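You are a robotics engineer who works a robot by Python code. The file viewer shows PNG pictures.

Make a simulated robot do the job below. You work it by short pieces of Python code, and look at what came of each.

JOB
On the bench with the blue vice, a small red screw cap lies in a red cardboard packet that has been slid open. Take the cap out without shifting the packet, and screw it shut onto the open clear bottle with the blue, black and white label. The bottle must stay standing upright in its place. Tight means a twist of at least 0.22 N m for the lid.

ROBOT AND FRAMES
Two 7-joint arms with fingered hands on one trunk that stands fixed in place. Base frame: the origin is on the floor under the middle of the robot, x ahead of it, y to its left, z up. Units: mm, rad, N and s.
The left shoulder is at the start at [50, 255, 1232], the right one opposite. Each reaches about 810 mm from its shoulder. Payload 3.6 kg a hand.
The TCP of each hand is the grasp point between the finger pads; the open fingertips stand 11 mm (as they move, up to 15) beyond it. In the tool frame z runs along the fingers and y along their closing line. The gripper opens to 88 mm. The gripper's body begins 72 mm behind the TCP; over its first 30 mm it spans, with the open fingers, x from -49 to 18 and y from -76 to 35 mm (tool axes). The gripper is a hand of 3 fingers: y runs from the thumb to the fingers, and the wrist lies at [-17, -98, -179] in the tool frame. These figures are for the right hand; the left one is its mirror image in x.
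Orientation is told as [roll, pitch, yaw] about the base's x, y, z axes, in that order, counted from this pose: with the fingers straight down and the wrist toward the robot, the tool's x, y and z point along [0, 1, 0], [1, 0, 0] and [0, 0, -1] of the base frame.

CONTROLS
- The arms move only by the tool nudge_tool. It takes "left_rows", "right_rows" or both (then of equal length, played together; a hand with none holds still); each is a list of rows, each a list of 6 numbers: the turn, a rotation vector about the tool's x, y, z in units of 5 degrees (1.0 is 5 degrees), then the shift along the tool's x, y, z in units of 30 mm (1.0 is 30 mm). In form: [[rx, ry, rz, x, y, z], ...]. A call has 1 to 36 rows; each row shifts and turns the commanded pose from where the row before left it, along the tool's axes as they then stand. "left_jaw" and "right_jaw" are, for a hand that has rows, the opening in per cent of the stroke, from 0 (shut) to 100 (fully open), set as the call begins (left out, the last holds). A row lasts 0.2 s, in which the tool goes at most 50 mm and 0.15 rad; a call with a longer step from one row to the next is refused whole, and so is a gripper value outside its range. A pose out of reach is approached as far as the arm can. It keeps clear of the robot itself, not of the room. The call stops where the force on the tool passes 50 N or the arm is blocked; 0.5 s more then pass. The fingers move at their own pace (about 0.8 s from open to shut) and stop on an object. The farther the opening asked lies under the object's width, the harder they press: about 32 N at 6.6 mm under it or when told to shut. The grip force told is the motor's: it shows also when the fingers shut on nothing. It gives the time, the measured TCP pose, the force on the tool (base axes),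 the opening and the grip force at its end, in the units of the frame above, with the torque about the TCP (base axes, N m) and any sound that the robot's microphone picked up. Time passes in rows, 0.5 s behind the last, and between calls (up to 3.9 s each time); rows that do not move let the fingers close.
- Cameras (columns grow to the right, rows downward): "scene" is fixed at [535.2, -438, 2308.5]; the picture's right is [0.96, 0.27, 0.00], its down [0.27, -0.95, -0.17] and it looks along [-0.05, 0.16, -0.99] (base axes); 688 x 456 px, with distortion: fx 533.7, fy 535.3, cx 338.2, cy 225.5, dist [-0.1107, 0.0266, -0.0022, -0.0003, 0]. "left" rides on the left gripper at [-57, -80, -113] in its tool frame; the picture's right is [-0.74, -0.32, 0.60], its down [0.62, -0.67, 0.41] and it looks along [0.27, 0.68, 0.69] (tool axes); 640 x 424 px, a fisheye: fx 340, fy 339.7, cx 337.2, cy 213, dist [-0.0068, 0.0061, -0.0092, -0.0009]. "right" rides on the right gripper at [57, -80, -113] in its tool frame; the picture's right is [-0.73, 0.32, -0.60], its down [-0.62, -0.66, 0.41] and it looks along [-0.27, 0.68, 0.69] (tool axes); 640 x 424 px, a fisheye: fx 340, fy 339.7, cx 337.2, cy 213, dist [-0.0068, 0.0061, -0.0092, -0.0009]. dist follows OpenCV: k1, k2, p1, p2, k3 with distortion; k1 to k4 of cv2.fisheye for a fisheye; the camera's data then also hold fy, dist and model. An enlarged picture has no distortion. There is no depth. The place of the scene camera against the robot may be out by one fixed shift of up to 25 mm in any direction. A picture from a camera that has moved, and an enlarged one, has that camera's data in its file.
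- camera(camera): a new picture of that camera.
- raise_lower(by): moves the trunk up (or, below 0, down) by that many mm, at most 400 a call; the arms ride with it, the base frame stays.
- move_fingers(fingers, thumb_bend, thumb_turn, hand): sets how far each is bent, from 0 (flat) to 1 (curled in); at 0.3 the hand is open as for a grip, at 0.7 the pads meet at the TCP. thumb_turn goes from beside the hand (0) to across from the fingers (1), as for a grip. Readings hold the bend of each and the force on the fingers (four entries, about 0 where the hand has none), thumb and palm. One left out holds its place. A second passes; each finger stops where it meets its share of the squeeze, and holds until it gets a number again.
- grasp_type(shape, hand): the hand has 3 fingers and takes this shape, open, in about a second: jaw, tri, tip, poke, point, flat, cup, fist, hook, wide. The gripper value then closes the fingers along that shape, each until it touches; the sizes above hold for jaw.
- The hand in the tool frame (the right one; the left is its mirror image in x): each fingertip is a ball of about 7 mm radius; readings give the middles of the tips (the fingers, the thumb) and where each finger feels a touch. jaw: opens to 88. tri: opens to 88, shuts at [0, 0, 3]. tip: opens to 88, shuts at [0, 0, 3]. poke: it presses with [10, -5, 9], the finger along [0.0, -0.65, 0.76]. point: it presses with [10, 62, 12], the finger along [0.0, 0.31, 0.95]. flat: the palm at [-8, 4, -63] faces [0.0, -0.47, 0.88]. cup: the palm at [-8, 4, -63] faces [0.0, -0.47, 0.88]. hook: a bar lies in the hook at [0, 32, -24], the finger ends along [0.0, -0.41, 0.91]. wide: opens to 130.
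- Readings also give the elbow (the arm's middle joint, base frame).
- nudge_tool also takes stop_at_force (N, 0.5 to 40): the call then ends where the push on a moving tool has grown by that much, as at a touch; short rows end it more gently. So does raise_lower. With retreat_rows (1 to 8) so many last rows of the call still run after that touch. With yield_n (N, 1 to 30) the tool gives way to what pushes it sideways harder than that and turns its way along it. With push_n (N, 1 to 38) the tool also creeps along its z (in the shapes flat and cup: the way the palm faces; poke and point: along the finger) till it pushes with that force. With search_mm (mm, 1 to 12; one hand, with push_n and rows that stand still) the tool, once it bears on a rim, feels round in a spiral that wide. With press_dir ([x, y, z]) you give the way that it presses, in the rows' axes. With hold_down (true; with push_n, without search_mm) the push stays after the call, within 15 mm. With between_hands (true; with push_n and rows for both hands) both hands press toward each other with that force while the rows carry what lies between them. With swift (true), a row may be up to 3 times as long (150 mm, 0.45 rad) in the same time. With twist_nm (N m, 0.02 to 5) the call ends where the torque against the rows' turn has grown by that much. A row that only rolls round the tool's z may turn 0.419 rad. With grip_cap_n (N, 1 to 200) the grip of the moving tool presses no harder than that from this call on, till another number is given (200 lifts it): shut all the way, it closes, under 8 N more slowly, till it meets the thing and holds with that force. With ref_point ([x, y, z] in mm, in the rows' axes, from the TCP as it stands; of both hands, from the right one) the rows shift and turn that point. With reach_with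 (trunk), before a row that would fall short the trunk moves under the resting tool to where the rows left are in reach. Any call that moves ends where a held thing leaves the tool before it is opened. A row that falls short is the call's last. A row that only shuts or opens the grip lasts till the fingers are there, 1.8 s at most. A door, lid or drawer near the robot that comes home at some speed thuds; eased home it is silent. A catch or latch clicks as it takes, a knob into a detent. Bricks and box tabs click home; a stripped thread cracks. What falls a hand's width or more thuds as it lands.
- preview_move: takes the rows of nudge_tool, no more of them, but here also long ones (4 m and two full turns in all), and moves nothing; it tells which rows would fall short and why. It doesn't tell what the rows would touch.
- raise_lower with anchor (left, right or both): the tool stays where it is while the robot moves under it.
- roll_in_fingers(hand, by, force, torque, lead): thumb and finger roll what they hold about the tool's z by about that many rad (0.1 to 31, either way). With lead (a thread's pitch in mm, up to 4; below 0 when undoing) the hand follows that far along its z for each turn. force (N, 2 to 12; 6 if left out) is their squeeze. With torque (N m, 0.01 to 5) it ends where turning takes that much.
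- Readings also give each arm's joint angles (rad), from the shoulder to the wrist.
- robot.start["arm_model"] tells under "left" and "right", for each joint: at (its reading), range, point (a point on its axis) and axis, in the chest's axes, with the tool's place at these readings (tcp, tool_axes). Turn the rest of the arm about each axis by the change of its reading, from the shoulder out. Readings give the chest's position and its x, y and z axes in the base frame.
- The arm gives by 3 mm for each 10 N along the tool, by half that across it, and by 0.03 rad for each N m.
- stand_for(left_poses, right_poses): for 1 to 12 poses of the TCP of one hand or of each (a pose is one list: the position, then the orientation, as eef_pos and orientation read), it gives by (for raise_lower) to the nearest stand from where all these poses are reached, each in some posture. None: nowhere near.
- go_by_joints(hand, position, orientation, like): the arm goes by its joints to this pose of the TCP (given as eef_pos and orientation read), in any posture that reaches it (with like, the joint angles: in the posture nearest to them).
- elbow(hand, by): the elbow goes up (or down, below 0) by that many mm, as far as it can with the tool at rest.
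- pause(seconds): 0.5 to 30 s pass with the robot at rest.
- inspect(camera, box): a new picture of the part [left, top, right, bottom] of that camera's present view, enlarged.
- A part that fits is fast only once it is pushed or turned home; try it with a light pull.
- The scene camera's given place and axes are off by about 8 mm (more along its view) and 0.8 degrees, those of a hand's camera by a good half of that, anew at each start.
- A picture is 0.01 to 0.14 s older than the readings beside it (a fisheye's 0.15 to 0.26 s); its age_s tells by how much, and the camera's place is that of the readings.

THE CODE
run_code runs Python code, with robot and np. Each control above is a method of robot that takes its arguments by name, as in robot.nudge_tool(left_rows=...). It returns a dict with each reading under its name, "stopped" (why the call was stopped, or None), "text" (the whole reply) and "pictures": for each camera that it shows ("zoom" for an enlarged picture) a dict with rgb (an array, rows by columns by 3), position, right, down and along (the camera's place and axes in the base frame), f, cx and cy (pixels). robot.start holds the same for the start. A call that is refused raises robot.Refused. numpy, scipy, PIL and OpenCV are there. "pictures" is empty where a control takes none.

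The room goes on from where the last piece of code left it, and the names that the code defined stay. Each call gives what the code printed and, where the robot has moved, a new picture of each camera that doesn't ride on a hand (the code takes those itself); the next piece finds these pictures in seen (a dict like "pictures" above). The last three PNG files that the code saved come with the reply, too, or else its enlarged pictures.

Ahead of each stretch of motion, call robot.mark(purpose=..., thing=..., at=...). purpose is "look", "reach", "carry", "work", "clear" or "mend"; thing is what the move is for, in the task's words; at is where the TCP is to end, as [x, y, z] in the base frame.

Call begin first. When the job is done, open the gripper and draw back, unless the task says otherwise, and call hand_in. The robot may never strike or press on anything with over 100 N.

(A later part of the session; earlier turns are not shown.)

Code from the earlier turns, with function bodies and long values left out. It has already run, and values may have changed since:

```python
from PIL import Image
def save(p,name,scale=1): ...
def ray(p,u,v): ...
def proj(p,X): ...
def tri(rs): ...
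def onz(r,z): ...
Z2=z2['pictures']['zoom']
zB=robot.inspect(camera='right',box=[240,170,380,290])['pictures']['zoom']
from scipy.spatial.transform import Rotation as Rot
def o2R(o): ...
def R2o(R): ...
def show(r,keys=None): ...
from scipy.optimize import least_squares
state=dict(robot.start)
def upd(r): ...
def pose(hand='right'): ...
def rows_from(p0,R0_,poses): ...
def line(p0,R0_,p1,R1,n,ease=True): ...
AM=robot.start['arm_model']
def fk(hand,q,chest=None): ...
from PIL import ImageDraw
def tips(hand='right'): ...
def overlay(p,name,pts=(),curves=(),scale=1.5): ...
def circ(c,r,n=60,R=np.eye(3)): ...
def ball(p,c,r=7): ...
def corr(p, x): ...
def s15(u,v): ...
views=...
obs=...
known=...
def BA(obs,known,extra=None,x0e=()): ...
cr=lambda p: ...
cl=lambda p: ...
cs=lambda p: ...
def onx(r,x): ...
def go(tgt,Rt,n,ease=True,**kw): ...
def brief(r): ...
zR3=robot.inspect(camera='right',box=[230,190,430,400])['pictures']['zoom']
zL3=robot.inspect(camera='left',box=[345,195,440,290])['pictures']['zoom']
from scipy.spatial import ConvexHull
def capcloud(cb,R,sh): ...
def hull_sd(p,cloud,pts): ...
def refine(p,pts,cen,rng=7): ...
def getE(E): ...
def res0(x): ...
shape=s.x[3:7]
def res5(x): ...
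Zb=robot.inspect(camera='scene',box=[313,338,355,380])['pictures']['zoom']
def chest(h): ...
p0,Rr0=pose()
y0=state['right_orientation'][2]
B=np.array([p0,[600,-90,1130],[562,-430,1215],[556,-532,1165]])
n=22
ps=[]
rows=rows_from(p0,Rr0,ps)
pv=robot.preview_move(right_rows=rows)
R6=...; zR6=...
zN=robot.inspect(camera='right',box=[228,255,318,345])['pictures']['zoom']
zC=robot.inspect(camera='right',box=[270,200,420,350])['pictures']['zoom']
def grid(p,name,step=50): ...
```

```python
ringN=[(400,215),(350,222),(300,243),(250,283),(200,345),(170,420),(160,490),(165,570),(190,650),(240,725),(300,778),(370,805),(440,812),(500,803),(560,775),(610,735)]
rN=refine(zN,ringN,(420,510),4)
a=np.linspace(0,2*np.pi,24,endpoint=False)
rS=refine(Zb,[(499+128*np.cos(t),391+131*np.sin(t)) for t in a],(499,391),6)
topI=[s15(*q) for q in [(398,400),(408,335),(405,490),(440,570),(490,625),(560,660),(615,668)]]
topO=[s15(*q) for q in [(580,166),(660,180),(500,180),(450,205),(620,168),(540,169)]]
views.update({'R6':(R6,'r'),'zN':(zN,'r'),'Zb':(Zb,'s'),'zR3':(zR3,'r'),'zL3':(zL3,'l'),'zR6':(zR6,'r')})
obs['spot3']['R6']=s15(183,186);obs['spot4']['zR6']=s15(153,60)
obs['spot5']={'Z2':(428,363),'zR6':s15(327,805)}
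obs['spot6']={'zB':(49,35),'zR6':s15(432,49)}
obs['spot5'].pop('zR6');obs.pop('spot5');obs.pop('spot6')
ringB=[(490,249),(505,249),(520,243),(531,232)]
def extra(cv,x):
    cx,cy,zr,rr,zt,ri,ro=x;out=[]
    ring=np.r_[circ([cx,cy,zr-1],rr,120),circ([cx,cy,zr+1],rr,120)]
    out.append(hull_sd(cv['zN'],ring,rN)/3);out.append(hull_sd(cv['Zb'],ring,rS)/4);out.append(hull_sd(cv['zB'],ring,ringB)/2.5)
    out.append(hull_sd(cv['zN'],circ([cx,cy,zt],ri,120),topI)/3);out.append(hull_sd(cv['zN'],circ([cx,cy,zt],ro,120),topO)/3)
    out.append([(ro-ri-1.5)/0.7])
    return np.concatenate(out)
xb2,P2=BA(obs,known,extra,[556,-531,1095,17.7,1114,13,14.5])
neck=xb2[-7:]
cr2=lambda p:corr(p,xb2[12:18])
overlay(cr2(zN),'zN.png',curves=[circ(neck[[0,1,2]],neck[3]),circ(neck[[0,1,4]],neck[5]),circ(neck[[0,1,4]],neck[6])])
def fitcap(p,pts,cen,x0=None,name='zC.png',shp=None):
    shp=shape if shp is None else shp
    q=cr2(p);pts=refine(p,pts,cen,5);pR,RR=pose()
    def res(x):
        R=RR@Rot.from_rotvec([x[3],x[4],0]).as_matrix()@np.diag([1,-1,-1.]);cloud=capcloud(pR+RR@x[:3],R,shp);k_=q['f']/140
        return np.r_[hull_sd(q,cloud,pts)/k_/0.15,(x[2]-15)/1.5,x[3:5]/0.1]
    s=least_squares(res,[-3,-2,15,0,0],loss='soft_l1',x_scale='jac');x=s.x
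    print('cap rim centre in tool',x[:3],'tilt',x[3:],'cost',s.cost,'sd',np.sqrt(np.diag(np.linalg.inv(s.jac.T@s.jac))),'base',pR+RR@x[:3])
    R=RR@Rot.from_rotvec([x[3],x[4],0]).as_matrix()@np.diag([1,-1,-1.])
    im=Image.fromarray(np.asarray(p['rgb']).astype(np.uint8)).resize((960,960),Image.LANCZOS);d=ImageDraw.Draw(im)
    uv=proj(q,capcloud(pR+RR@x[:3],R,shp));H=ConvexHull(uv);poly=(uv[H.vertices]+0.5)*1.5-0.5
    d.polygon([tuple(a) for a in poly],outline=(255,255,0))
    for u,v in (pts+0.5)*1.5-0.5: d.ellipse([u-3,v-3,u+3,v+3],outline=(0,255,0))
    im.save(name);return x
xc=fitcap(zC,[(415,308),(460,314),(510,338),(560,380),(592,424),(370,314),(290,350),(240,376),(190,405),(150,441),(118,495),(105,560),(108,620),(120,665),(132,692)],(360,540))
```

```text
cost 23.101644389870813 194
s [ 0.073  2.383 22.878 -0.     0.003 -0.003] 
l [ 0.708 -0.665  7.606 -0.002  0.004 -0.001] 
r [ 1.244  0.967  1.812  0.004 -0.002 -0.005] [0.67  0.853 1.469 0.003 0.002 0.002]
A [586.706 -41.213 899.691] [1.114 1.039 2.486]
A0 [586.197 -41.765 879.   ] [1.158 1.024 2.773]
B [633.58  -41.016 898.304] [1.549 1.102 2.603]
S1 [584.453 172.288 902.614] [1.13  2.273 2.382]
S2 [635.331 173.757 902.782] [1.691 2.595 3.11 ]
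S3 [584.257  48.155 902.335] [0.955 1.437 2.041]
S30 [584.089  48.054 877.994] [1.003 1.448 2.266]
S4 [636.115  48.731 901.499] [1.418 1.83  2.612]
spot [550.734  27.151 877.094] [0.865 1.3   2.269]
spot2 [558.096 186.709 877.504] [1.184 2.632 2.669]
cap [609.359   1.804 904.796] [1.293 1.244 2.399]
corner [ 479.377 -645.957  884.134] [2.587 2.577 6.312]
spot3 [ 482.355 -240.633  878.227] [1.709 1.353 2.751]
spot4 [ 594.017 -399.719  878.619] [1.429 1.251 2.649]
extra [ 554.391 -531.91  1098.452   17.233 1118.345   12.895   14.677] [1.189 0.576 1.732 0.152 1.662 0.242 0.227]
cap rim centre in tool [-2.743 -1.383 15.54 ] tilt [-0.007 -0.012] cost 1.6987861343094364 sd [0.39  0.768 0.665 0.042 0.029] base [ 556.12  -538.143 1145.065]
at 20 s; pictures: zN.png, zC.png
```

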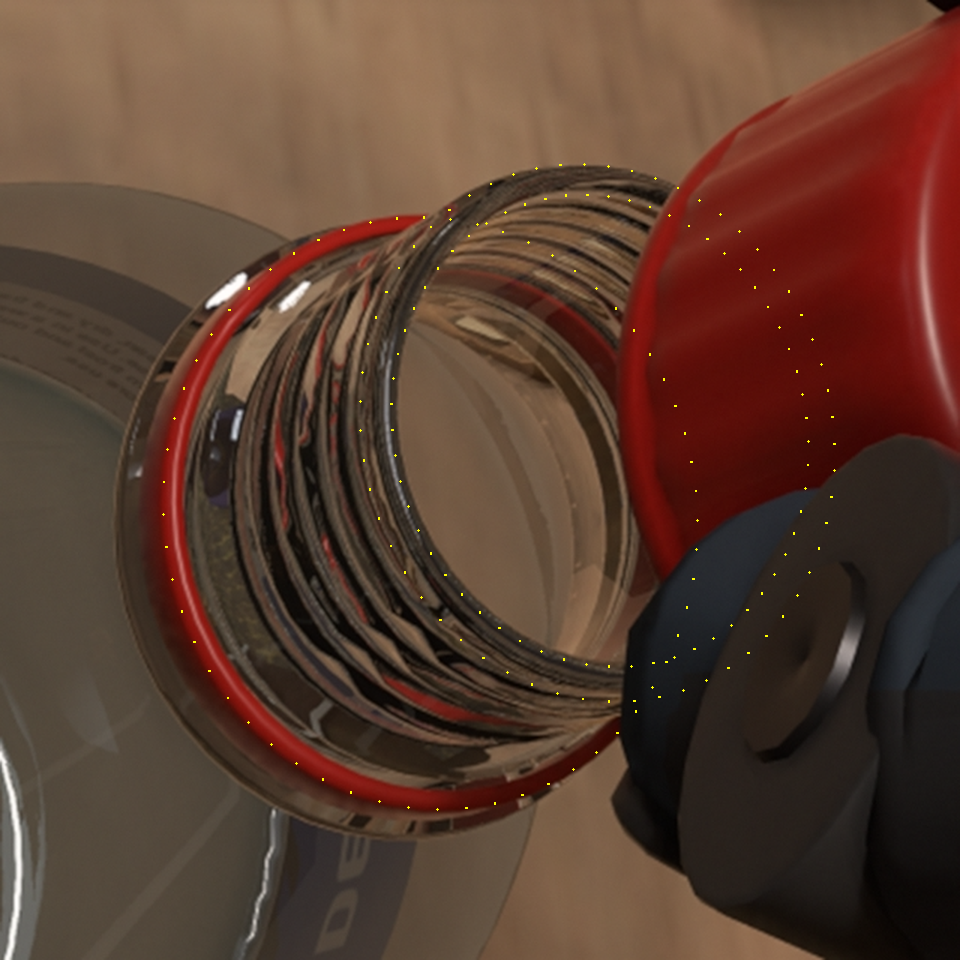

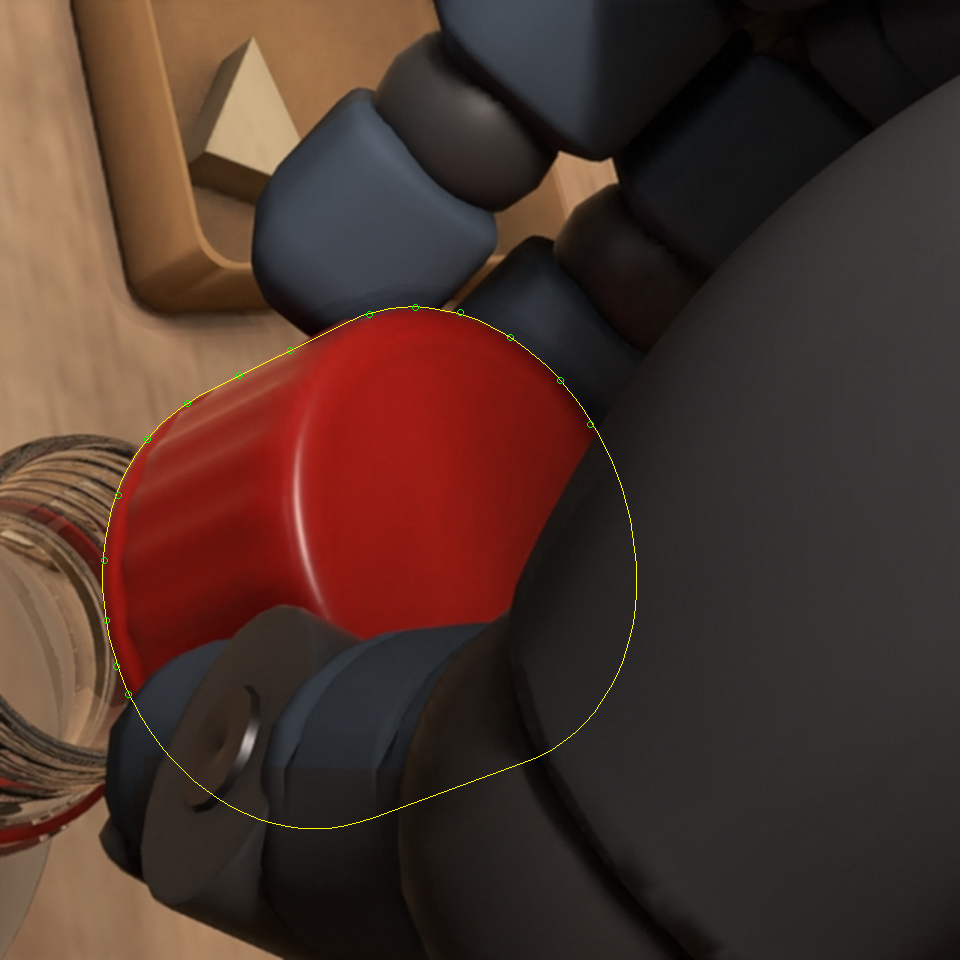

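```python
pR,RR=pose()
capb=pR+RR@xc[:3]
d=np.array([neck[0],neck[1],1123])-capb
dt=RR.T@d;print(d,dt)
r=upd(robot.nudge_tool(right_rows=[[0,0,0,dt[0]*a/30,dt[1]*a/30,dt[2]*b/30] for a,b in ((0.3,0.2),(0.4,0.3),(0.3,0.3),(0,0.2))]));brief(r)
zC2=robot.inspect(camera='right',box=[240,220,390,370])['pictures']['zoom']
overlay(cr2(zC2),'zN.png',curves=[circ(neck[[0,1,2]],neck[3]),circ(neck[[0,1,4]],neck[6])])
grid(zC2,'zC.png')
```

```text
[ -1.729   6.233 -22.065] [ 5.472  3.486 22.059]
t: 22.1
right_eef_pos: [553.9, -526.6, 1140.2]
right_orientation: [-0.003, -0.001, 0.852]
right_ft_force: [-0.2, 0.5, 0.8]
right_torque: [-0.04, 0.0, -0.01]
right_finger_gap: 21.0
right_grip_force: 31.1
right_shape: jaw
right_bend: [0.6, 0.6, 1.0]
right_finger forces: [0.0, 31.8, 0.0, 0.0, 31.7, 0.0]
right_fingertips: [[10.1, 17.8, 3.5], [-9.6, 17.7, 2.0], [-0.1, -22.0, 1.3]]
right_touch: [-, [-9.4, 14.9, 2.8], [-1.0, -18.6, 2.2]]
right_joint angles: [2.075, 0.913, -0.913, 0.656, 1.552, -1.934, -0.948]
right_elbow: [290.2, -485.6, 1160.0]
right joints allow a turn about the tool's z of: [2.967, -0.175]
stopped: None
at 22 s; pictures: scene, zN.png, zC.png
```

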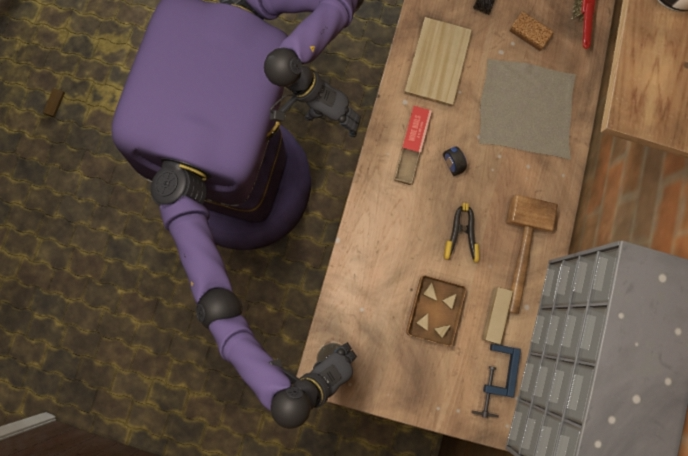

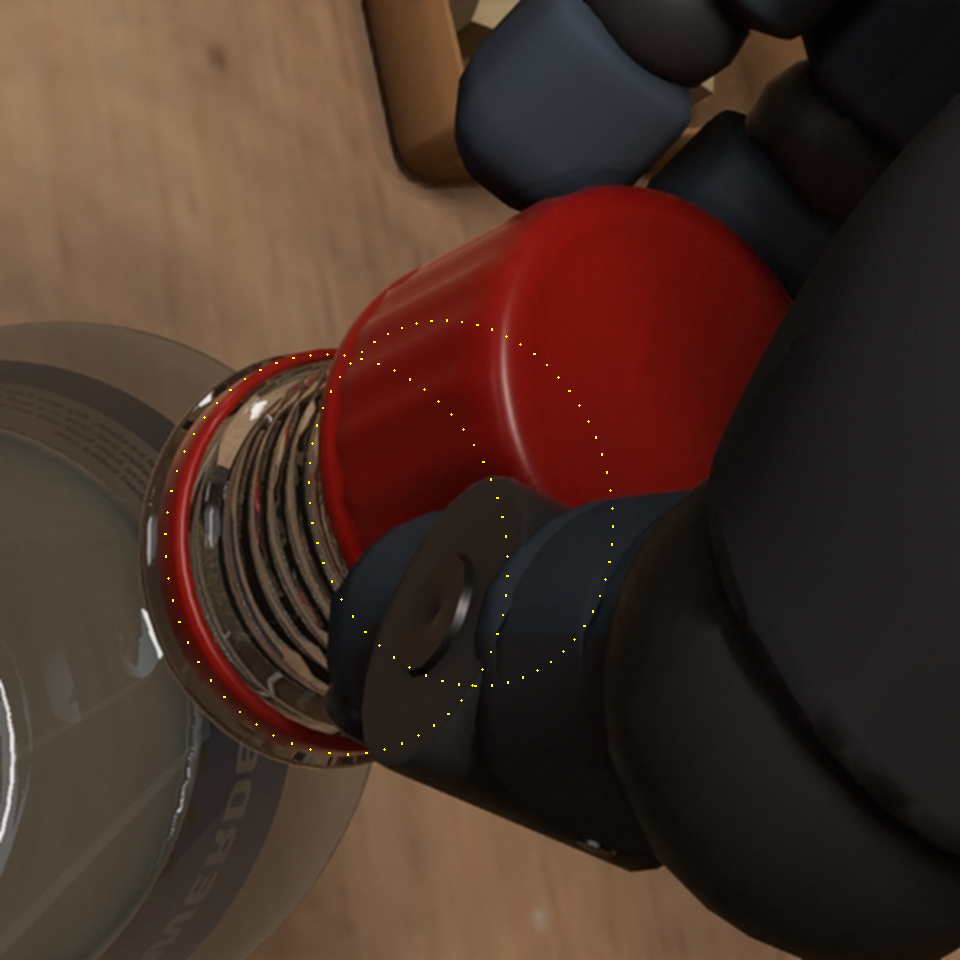

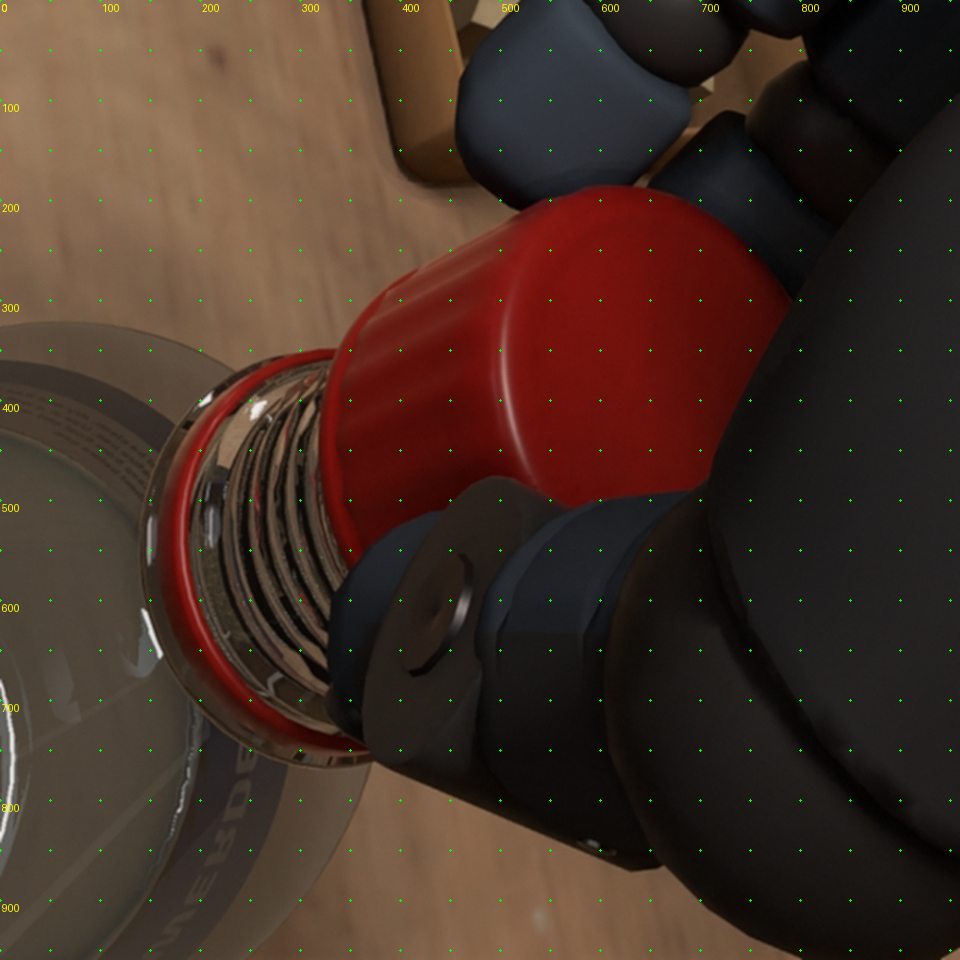

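```python
def fitring(p,pts,cen,z=None,rr=None):
    q=cr2(p);pts=refine(p,pts,cen,4);rr=neck[3] if rr is None else rr
    def res(x):
        ring=np.r_[circ([x[0],x[1],x[2]-1],rr,120),circ([x[0],x[1],x[2]+1],rr,120)]
        return np.r_[hull_sd(q,ring,pts)/1.5,(x[2]-neck[2])/1.0]
    s=least_squares(res,neck[:3],loss='soft_l1');print('ring',s.x,s.cost,np.sqrt(np.diag(np.linalg.inv(s.jac.T@s.jac))));return s.x
xr=fitring(zC2,[(325,349),(290,354),(250,373),(210,413),(180,470),(167,540),(172,600),(195,665),(235,715),(285,745),(340,754)],(340,550))
xc=fitcap(zC2,[(615,186),(660,191),(710,215),(755,255),(785,295),(570,192),(500,227),(450,252),(390,285),(355,322),(330,375),(320,440),(327,500),(345,555)],(560,420))
```

```text
ring [ 554.273 -531.98  1098.886] 11.039810993979275 [0.474 0.194 1.021]
cap rim centre in tool [-2.974 -3.27  15.343] tilt [0.033 0.009] cost 2.41257580088123 sd [0.456 0.977 0.878 0.045 0.028] base [ 554.03  -531.038 1124.862]
at 22 s; pictures: zC.png
```

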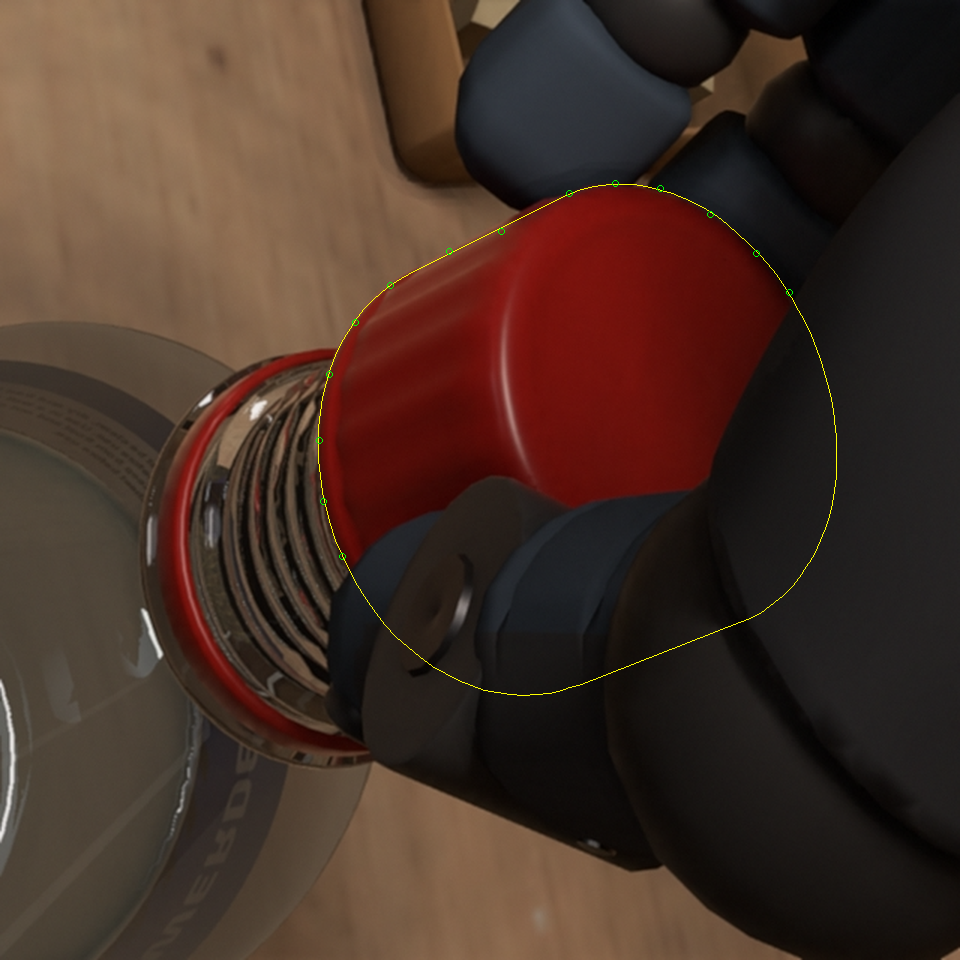

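```python
pR,RR=pose();dt=RR.T@np.array([-0.2,-1.3,0])
rows=[[0,0,0,dt[0]/30,dt[1]/30,2/30]]+[[0,0,0,0,0,2/30]]*11
r=upd(robot.nudge_tool(right_rows=rows,stop_at_force=3));brief(r)
zC3=robot.inspect(camera='right',box=[240,220,390,370])['pictures']['zoom']
overlay(cr2(zC3),'zN.png',curves=[circ(neck[[0,1,2]],neck[3])])
grid(zC3,'zC.png')
```

```text
t: 23.2
right_eef_pos: [554.7, -526.6, 1140.0]
right_orientation: [-0.003, -0.001, 0.852]
right_ft_force: [-1.1, -0.2, 3.1]
right_torque: [-0.01, 0.0, -0.01]
right_finger_gap: 21.0
right_grip_force: 32.2
right_shape: jaw
right_bend: [0.6, 0.6, 1.0]
right_finger forces: [0.0, 32.2, 0.1, 0.2, 32.6, 0.1]
right_fingertips: [[10.1, 17.8, 3.5], [-9.6, 17.7, 2.0], [-0.1, -22.0, 1.3]]
right_touch: [-, [-9.0, 14.6, 2.7], [-1.3, -18.0, 2.5]]
right_joint angles: [2.072, 0.913, -0.913, 0.653, 1.548, -1.93, -0.953]
right_elbow: [293.2, -486.4, 1158.0]
right joints allow a turn about the tool's z of: [2.967, 0.0]
stopped in row 3 (right hand): the force on the tool changed by as much as was asked; the commanded pose now lies on the row's line, as far along as the tool got
stopped: stopped in row 3 (right hand): the force on the tool changed by as much as was asked; the commanded pose now lies on the row's line, as far along as the tool got
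at 23 s; pictures: scene, zN.png, zC.png
```

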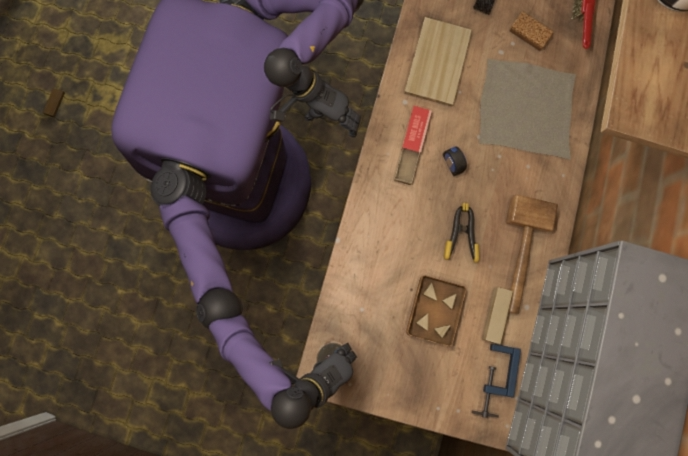

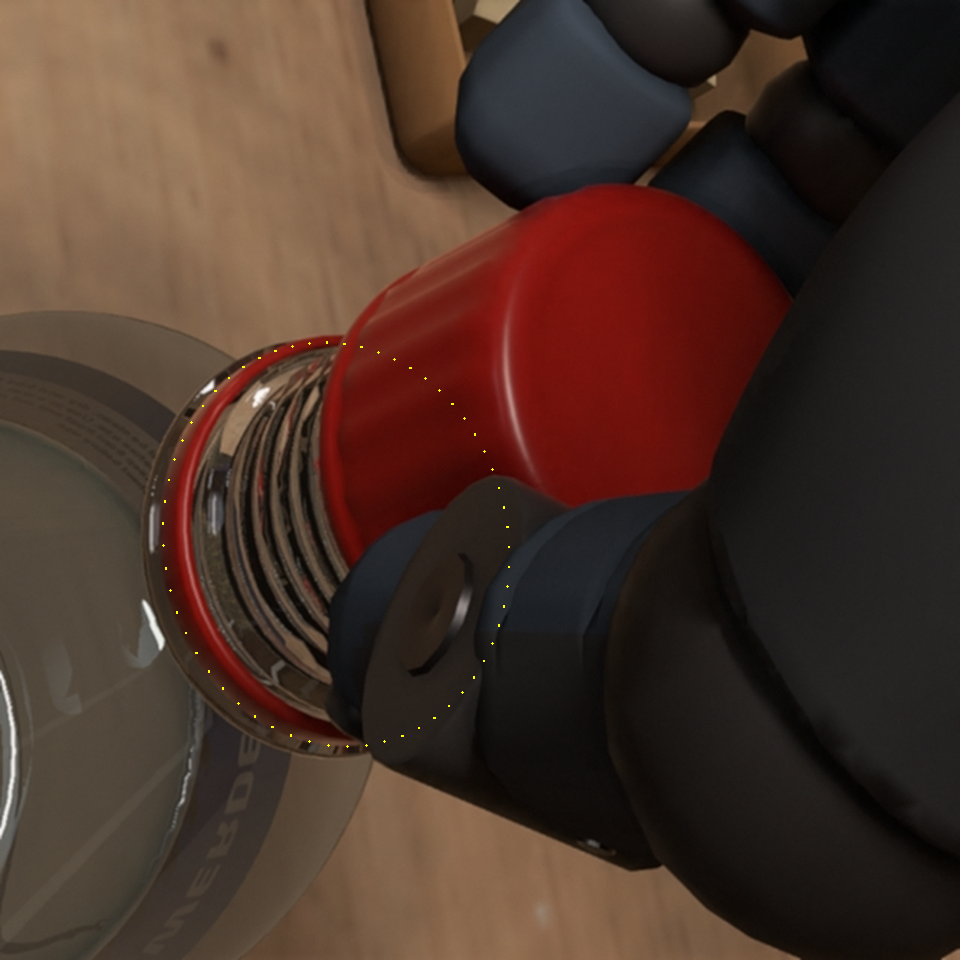

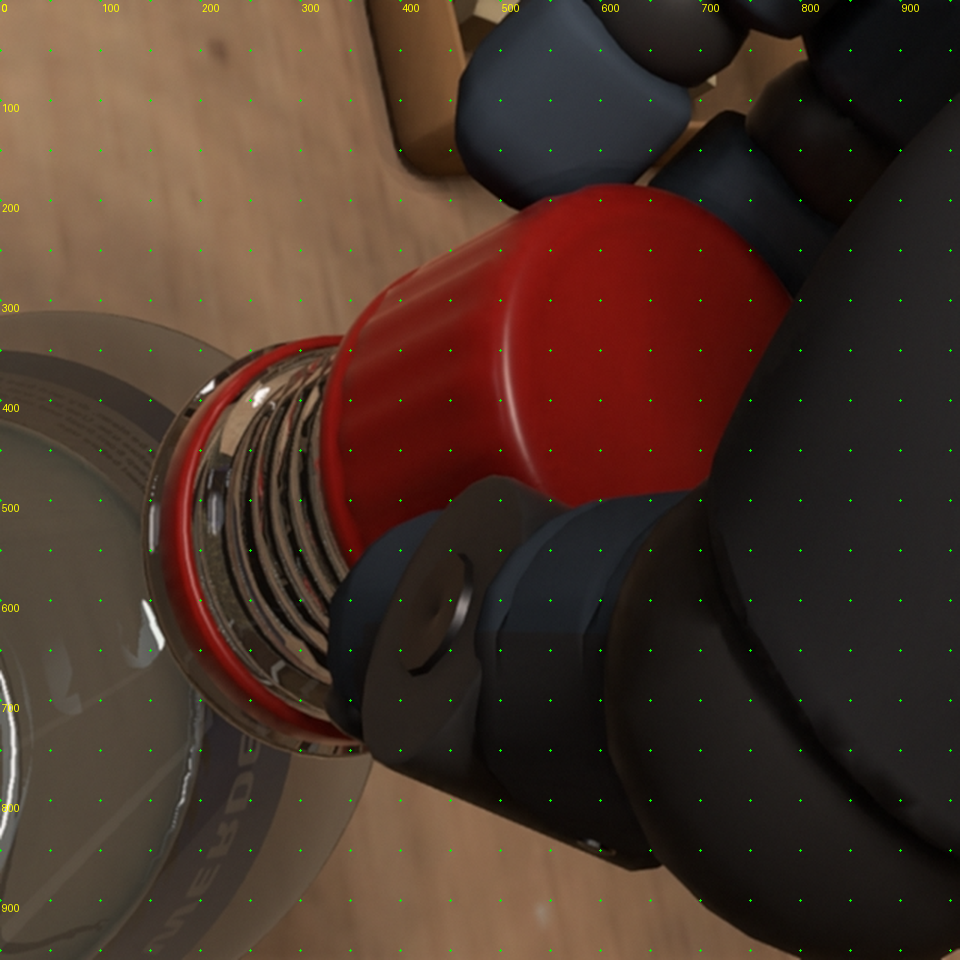

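```python
r=upd(robot.pause(seconds=0.5));brief(r)
rr_=robot.inspect(camera='right',box=[255,255,335,335]);print(rr_.keys());zD=rr_['pictures']['zoom'];grid(zD,'zD.png')
Zs=robot.inspect(camera='scene',box=[303,330,369,396])['pictures']['zoom'];save(Zs,'Zs.png',1.3)
Lx=robot.camera(camera='left')['pictures']['left'];print(proj(Lx,[554,-532,1120]))
```

```text
t: 23.7
right_eef_pos: [554.6, -526.8, 1138.2]
right_orientation: [-0.001, -0.001, 0.852]
right_ft_force: [0.1, 0.6, 1.7]
right_mean force: [-0.63, 0.29, 1.85]
right_torque: [0.02, 0.0, 0.0]
right_finger_gap: 21.0
right_grip_force: 32.5
right_shape: jaw
right_bend: [0.6, 0.6, 1.0]
right_finger forces: [0.0, 32.1, 0.0, 0.0, 32.5, 0.1]
right_fingertips: [[10.1, 17.8, 3.5], [-9.6, 17.7, 2.0], [-0.1, -22.0, 1.3]]
right_touch: [-, [-8.9, 15.4, 3.0], [-1.2, -18.1, 2.5]]
right_joint angles: [2.077, 0.909, -0.915, 0.641, 1.545, -1.932, -0.96]
right_elbow: [291.6, -485.8, 1161.3]
stopped: None
dict_keys(['stopped', 'text', '7.02 times; it has an f, cx and cy of its own', 'pictures'])
[[633.469 -75.823]]
at 24 s; pictures: scene, zD.png, Zs.png
```

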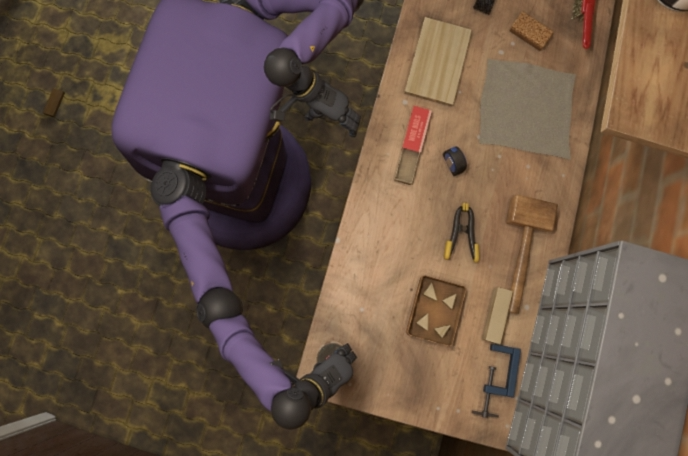

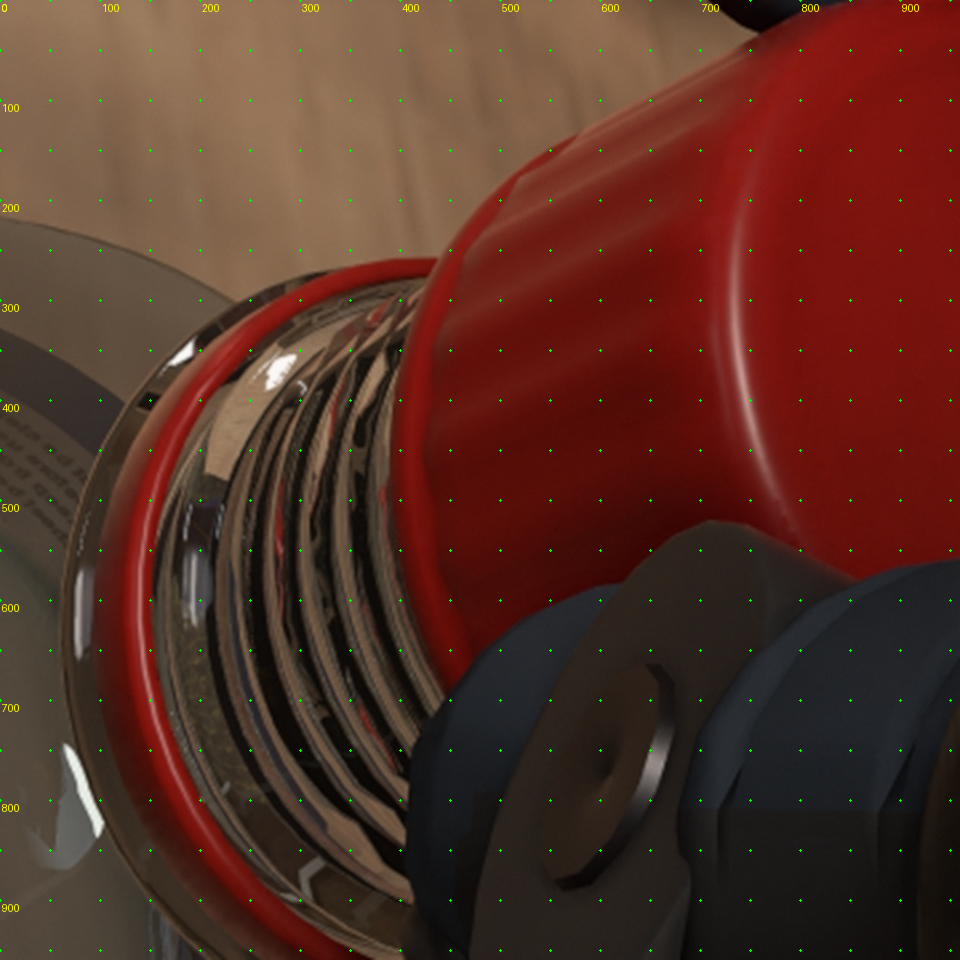

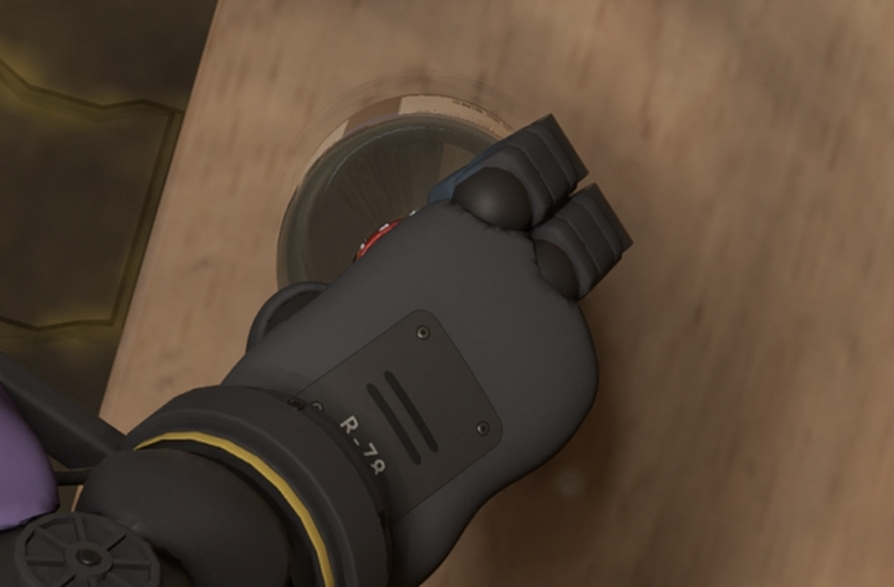

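```python
Zs2=robot.inspect(camera='scene',box=[320,346,342,368])['pictures']['zoom']
cs2=lambda p:corr(p,xb2[:6])
save(Zs2,'Zs2a.png',1.5)
overlay(cs2(Zs2),'Zs2.png',curves=[circ(neck[[0,1,2]],neck[3],120),circ([neck[0],neck[1],1121],17.13,240)])
```

```text
at 24 s; pictures: Zs2a.png, Zs2.png
```

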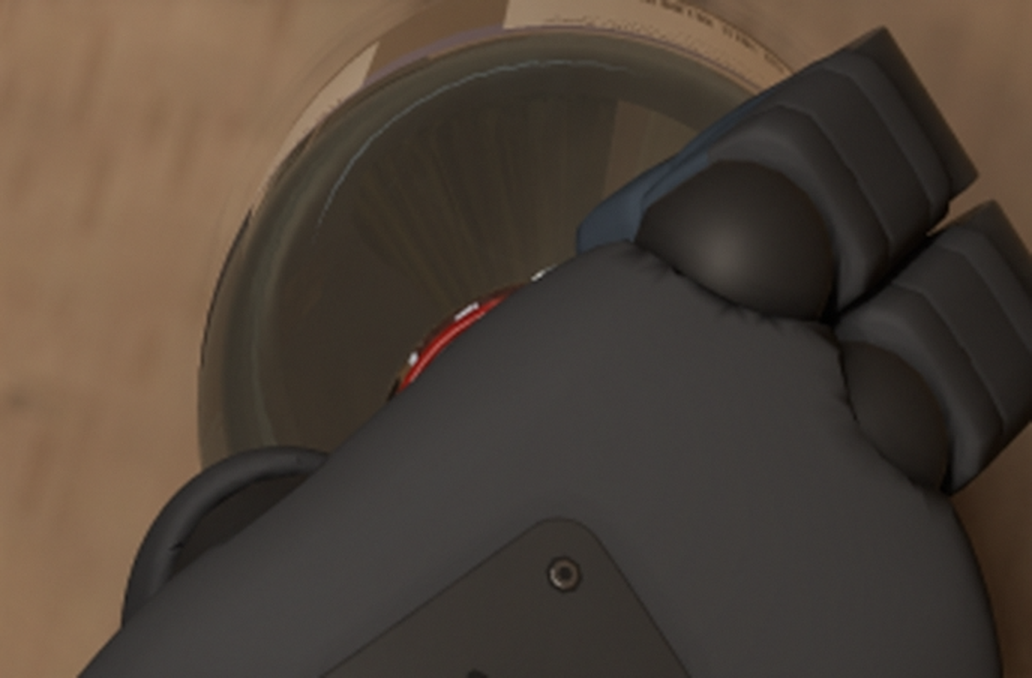

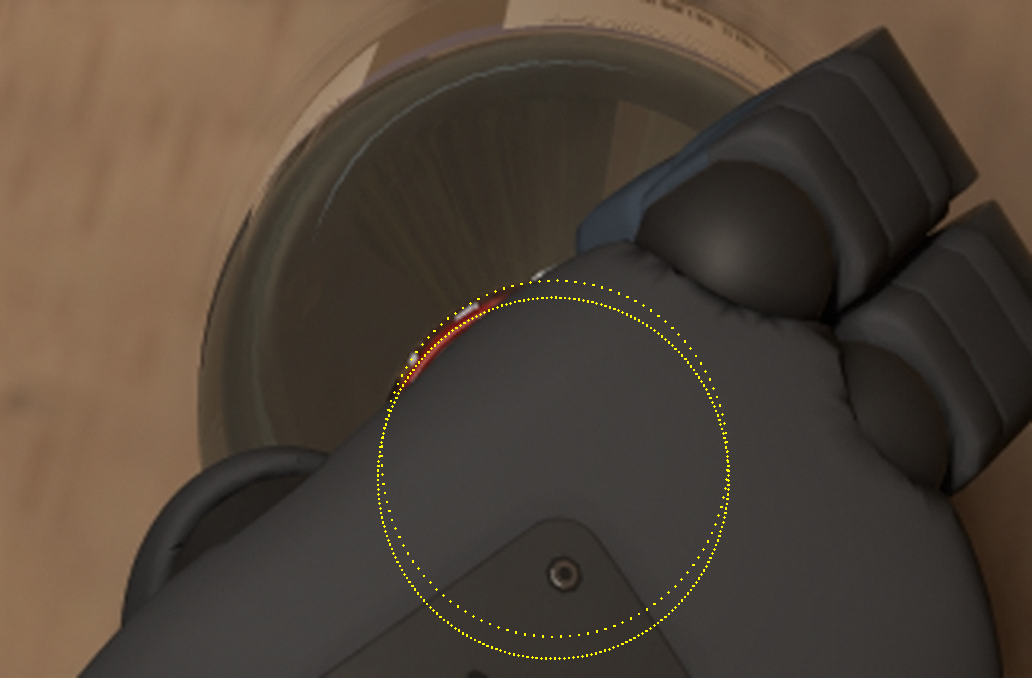

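```python
zC4=robot.inspect(camera='right',box=[240,220,390,370])['pictures']['zoom']
q=cr2(zC4)
ringp=refine(zC4,[(330,336),(292,341),(252,362),(212,402),(182,460),(169,530),(174,590),(197,655),(237,705),(287,734),(340,742)],(340,540),4)
capp=refine(zC4,[(615,185),(660,190),(710,214),(755,254),(785,293),(570,191),(500,226),(450,251),(390,284),(355,321),(331,375),(321,440),(328,500),(345,550)],(560,420),4)
def res(x,gap):
    ring=np.r_[circ([x[0],x[1],neck[2]-1],x[2],120),circ([x[0],x[1],neck[2]+1],x[2],120)]
    R=Rot.from_rotvec([x[6],x[7],0]).as_matrix()
    cloud=capcloud([x[3],x[4],neck[4]+gap],R,shape*x[5])
    return np.r_[hull_sd(q,ring,ringp)/1.5,hull_sd(q,cloud,capp)/1.0,(x[2]-neck[3])/0.1,x[6:8]/0.02]
for gap in (-1,0,1,3,5):
    s=least_squares(res,[554,-532,17.2,555,-531,1,0,0],args=(gap,),loss='soft_l1',x_scale='jac')
    off=s.x[3:5]-s.x[:2];print(gap,s.x,round(s.cost,2),'offset',off,'tool',pose()[1].T@np.r_[off,0])
```

```text
-1 [ 554.299 -532.221   17.255  558.718 -531.138    1.034   -0.01     0.001] 11.82 offset [4.42  1.083] tool [-2.613  3.725  0.006]
0 [ 554.299 -532.221   17.255  557.985 -531.271    1.026   -0.01     0.001] 11.82 offset [3.686 0.949] tool [-2.149  3.141  0.005]
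1 [ 554.299 -532.221   17.255  557.251 -531.405    1.018   -0.01     0.001] 11.82 offset [2.952 0.816] tool [-1.685  2.558  0.004]
3 [ 554.299 -532.221   17.255  555.783 -531.672    1.003   -0.01     0.001] 11.82 offset [1.484 0.548] tool [-0.756  1.39   0.002]
5 [ 554.299 -532.221   17.255  554.315 -531.939    0.987   -0.01     0.001] 11.82 offset [0.016 0.281] tool [0.173 0.222 0.   ]
at 24 s; pictures: 141_zoom.png
```

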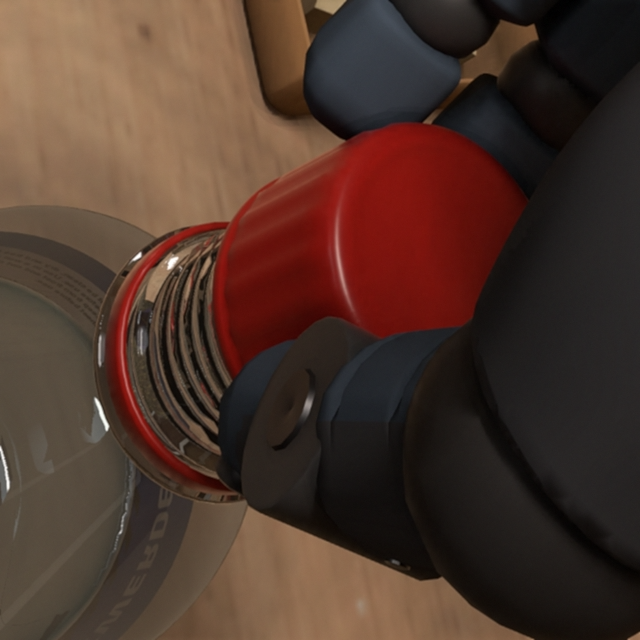

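```python
r=upd(robot.nudge_tool(right_rows=[[0,0,0,0,0,-1.5/30],[0,0,0,1.7/30,-2.6/30,0]]));brief(r)
r=upd(robot.nudge_tool(right_rows=[[0,0,0,0,0,2/30]]*11,stop_at_force=3));brief(r)
zC3=robot.inspect(camera='right',box=[240,220,390,370])['pictures']['zoom']
overlay(cr2(zC3),'zN.png',curves=[circ(neck[[0,1,2]],neck[3])])
```

```text
t: 24.6
right_eef_pos: [552.7, -528.5, 1139.3]
right_orientation: [-0.003, -0.001, 0.852]
right_ft_force: [0.1, -0.1, -0.3]
right_torque: [-0.03, 0.02, 0.04]
right_finger_gap: 21.0
right_grip_force: 32.0
right_shape: jaw
right_bend: [0.6, 0.6, 1.0]
right_finger forces: [0.0, 31.9, 0.0, 0.0, 31.9, 0.0]
right_fingertips: [[10.1, 17.8, 3.5], [-9.6, 17.7, 2.0], [-0.1, -22.0, 1.3]]
right_touch: [-, [-8.8, 15.1, 3.0], [-2.0, -17.8, 2.0]]
right_joint angles: [2.073, 0.92, -0.909, 0.66, 1.55, -1.937, -0.949]
right_elbow: [290.0, -491.3, 1159.7]
right joints allow a turn about the tool's z of: [2.967, 0.0]
stopped: None
t: 25.6
right_eef_pos: [552.6, -528.2, 1138.8]
right_orientation: [-0.003, -0.003, 0.852]
right_ft_force: [-0.1, 0.7, 2.9]
right_torque: [-0.01, -0.07, 0.0]
right_finger_gap: 21.0
right_grip_force: 31.7
right_shape: jaw
right_bend: [0.6, 0.6, 1.0]
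right_finger forces: [0.0, 31.9, 0.0, 0.0, 32.3, 0.1]
right_fingertips: [[10.1, 17.8, 3.5], [-9.6, 17.7, 2.0], [-0.1, -22.0, 1.3]]
right_touch: [-, [-9.1, 15.3, 3.2], [-0.6, -17.7, 2.3]]
right_joint angles: [2.07, 0.922, -0.906, 0.665, 1.55, -1.936, -0.948]
right_elbow: [290.0, -484.9, 1158.1]
right joints allow a turn about the tool's z of: [2.967, 0.0]
stopped in row 3 (right hand): the force on the tool changed by as much as was asked; the commanded pose now lies on the row's line, as far along as the tool got
stopped: stopped in row 3 (right hand): the force on the tool changed by as much as was asked; the commanded pose now lies on the row's line, as far along as the tool got
at 26 s; pictures: scene, zN.png
```

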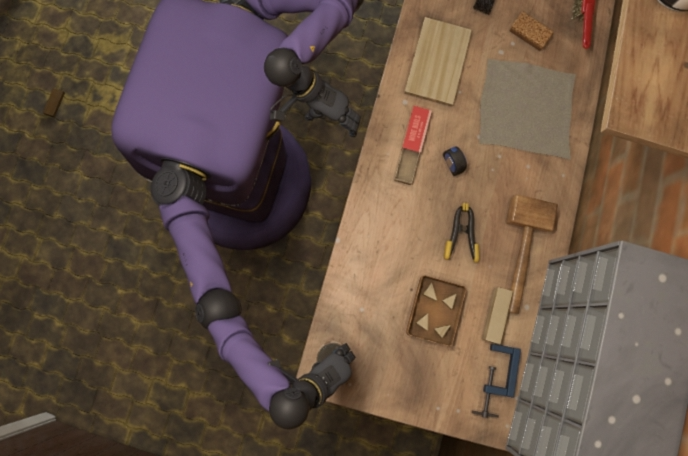

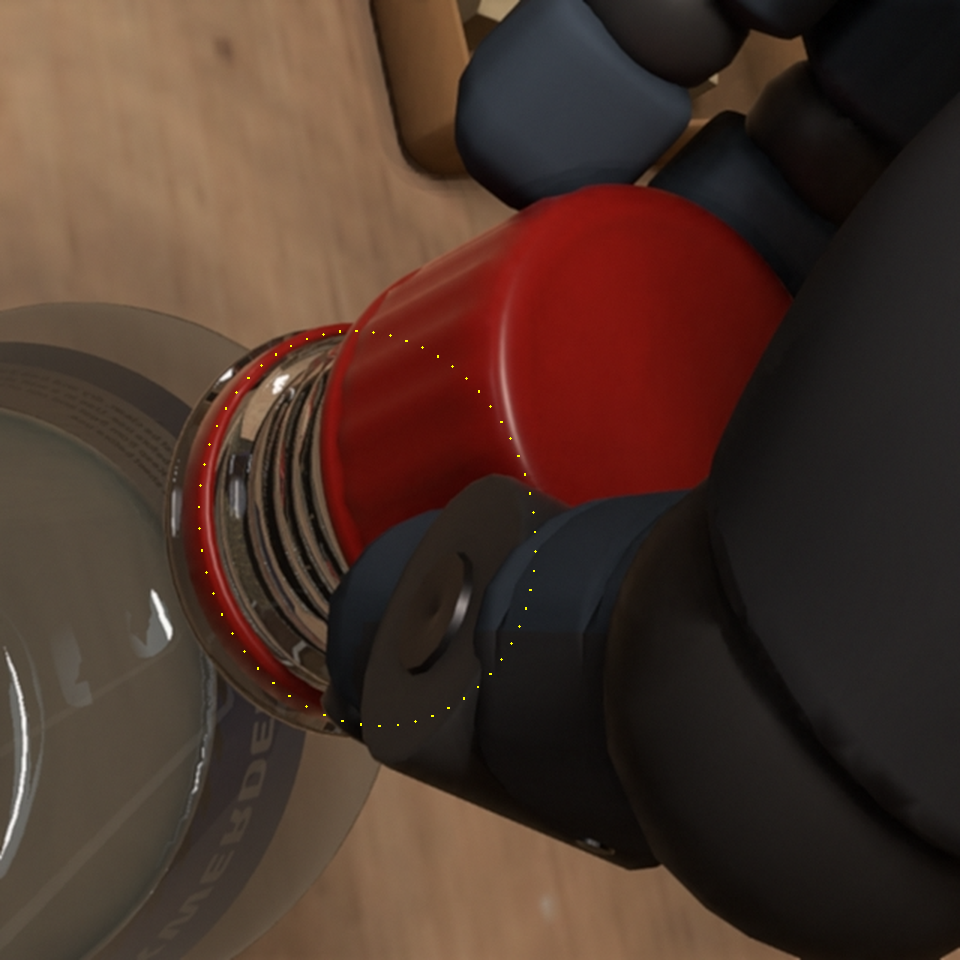

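```python
pL,RL=pose('left')
w=pL+RL@np.array([17,-98,-179.])
ax=np.array([-0.519,-0.123,-0.348]);ax/=np.linalg.norm(ax)
ang=np.radians(40);ps=[]
for i in range(1,8):
    t=i/7;t=0.5*t+0.5*(0.5-0.5*np.cos(np.pi*t));Q=Rot.from_rotvec(ax*ang*t).as_matrix();ps.append((w+Q@(pL-w),Q@RL))
Lq=dict(Lx);Lq['position']=w+Q@(Lx['position']-w)
for k in('right','down','along'):Lq[k]=Q@Lx[k]
print(ps[-1][0],Lq['position'],proj(Lq,[[554,-532,1120],[554,-532,880]]))
rows=rows_from(pL,RL,ps)
pv=robot.preview_move(left_rows=rows);print(pv['text'])
if 'every row is in reach' in pv['text']:
    robot.mark(purpose='look',thing='red screw cap on the bottle neck',at=[float(x) for x in ps[-1][0].round()])
    r=upd(robot.nudge_tool(left_rows=rows));print(r['text'])
    L7=robot.camera(camera='left')['pictures']['left'];save(L7,'L7.png',1.5)
    uv=proj(L7,[554,-532,1120])[0]
    zL7=robot.inspect(camera='left',box=[int(uv[0]-30),int(uv[1]-30),int(uv[0]+30),int(uv[1]+30)])['pictures']['zoom'];grid(zL7,'zL7.png')
```

```text
[ 401.452 -164.111 1245.673] [ 302.609 -121.841 1350.639] [[491.601 148.218]
 [485.21  262.868]]
every row is in reach
left fingertips at the last pose, as now bent (base frame): [[443.0, -188.0, 1260.0], [451.0, -173.0, 1250.0], [353.0, -147.0, 1234.0]]
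t: 28.1
left_eef_pos: [399.8, -162.3, 1244.7]
left_orientation: [-0.533, -0.226, -0.331]
left_ft_force: [0.4, -0.6, 0.1]
left_torque: [0.0, -0.03, 0.0]
left_finger_gap: 87.6
left_grip_force: 0.0
left_shape: jaw
left_bend: [0.3, 0.3, 0.97]
left_finger forces: [0.0, 0.1, 0.1, 0.0, 0.1, 0.0]
left_fingertips: [[-10.0, 51.7, 3.5], [9.4, 51.5, 3.1], [0.1, -51.5, 0.2]]
left_joint angles: [2.302, 0.042, -1.124, 1.66, 1.346, -1.339, 1.593]
left_elbow: [355.3, 243.4, 1252.7]
right_eef_pos: [551.0, -529.3, 1139.0]
right_orientation: [-0.003, -0.003, 0.852]
right_ft_force: [0.3, 0.2, 1.8]
right_torque: [0.01, -0.04, -0.01]
right_finger_gap: 21.0
right_grip_force: 32.0
right_shape: jaw
right_bend: [0.6, 0.6, 1.0]
right_finger forces: [0.0, 32.0, 0.1, 0.0, 32.3, 0.0]
right_fingertips: [[10.1, 17.8, 3.5], [-9.6, 17.7, 2.0], [-0.1, -22.0, 1.3]]
right_touch: [-, [-9.1, 14.6, 3.9], [-1.1, -18.5, 1.7]]
right_joint angles: [2.066, 0.922, -0.908, 0.66, 1.55, -1.934, -0.953]
right_elbow: [287.7, -490.1, 1158.6]
left joints allow a turn about the tool's z of: [2.443, -1.571]
trunk travel left (down, up): [-225.0, 532.0]
chest position: [80.5, -1.9, 1084.2]
chest axes: [[0.9797, 0.0003, -0.2003], [0.0, 1.0, 0.0014], [0.2003, -0.0014, 0.9797]]
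at 28 s; pictures: scene, L7.png, zL7.png
```

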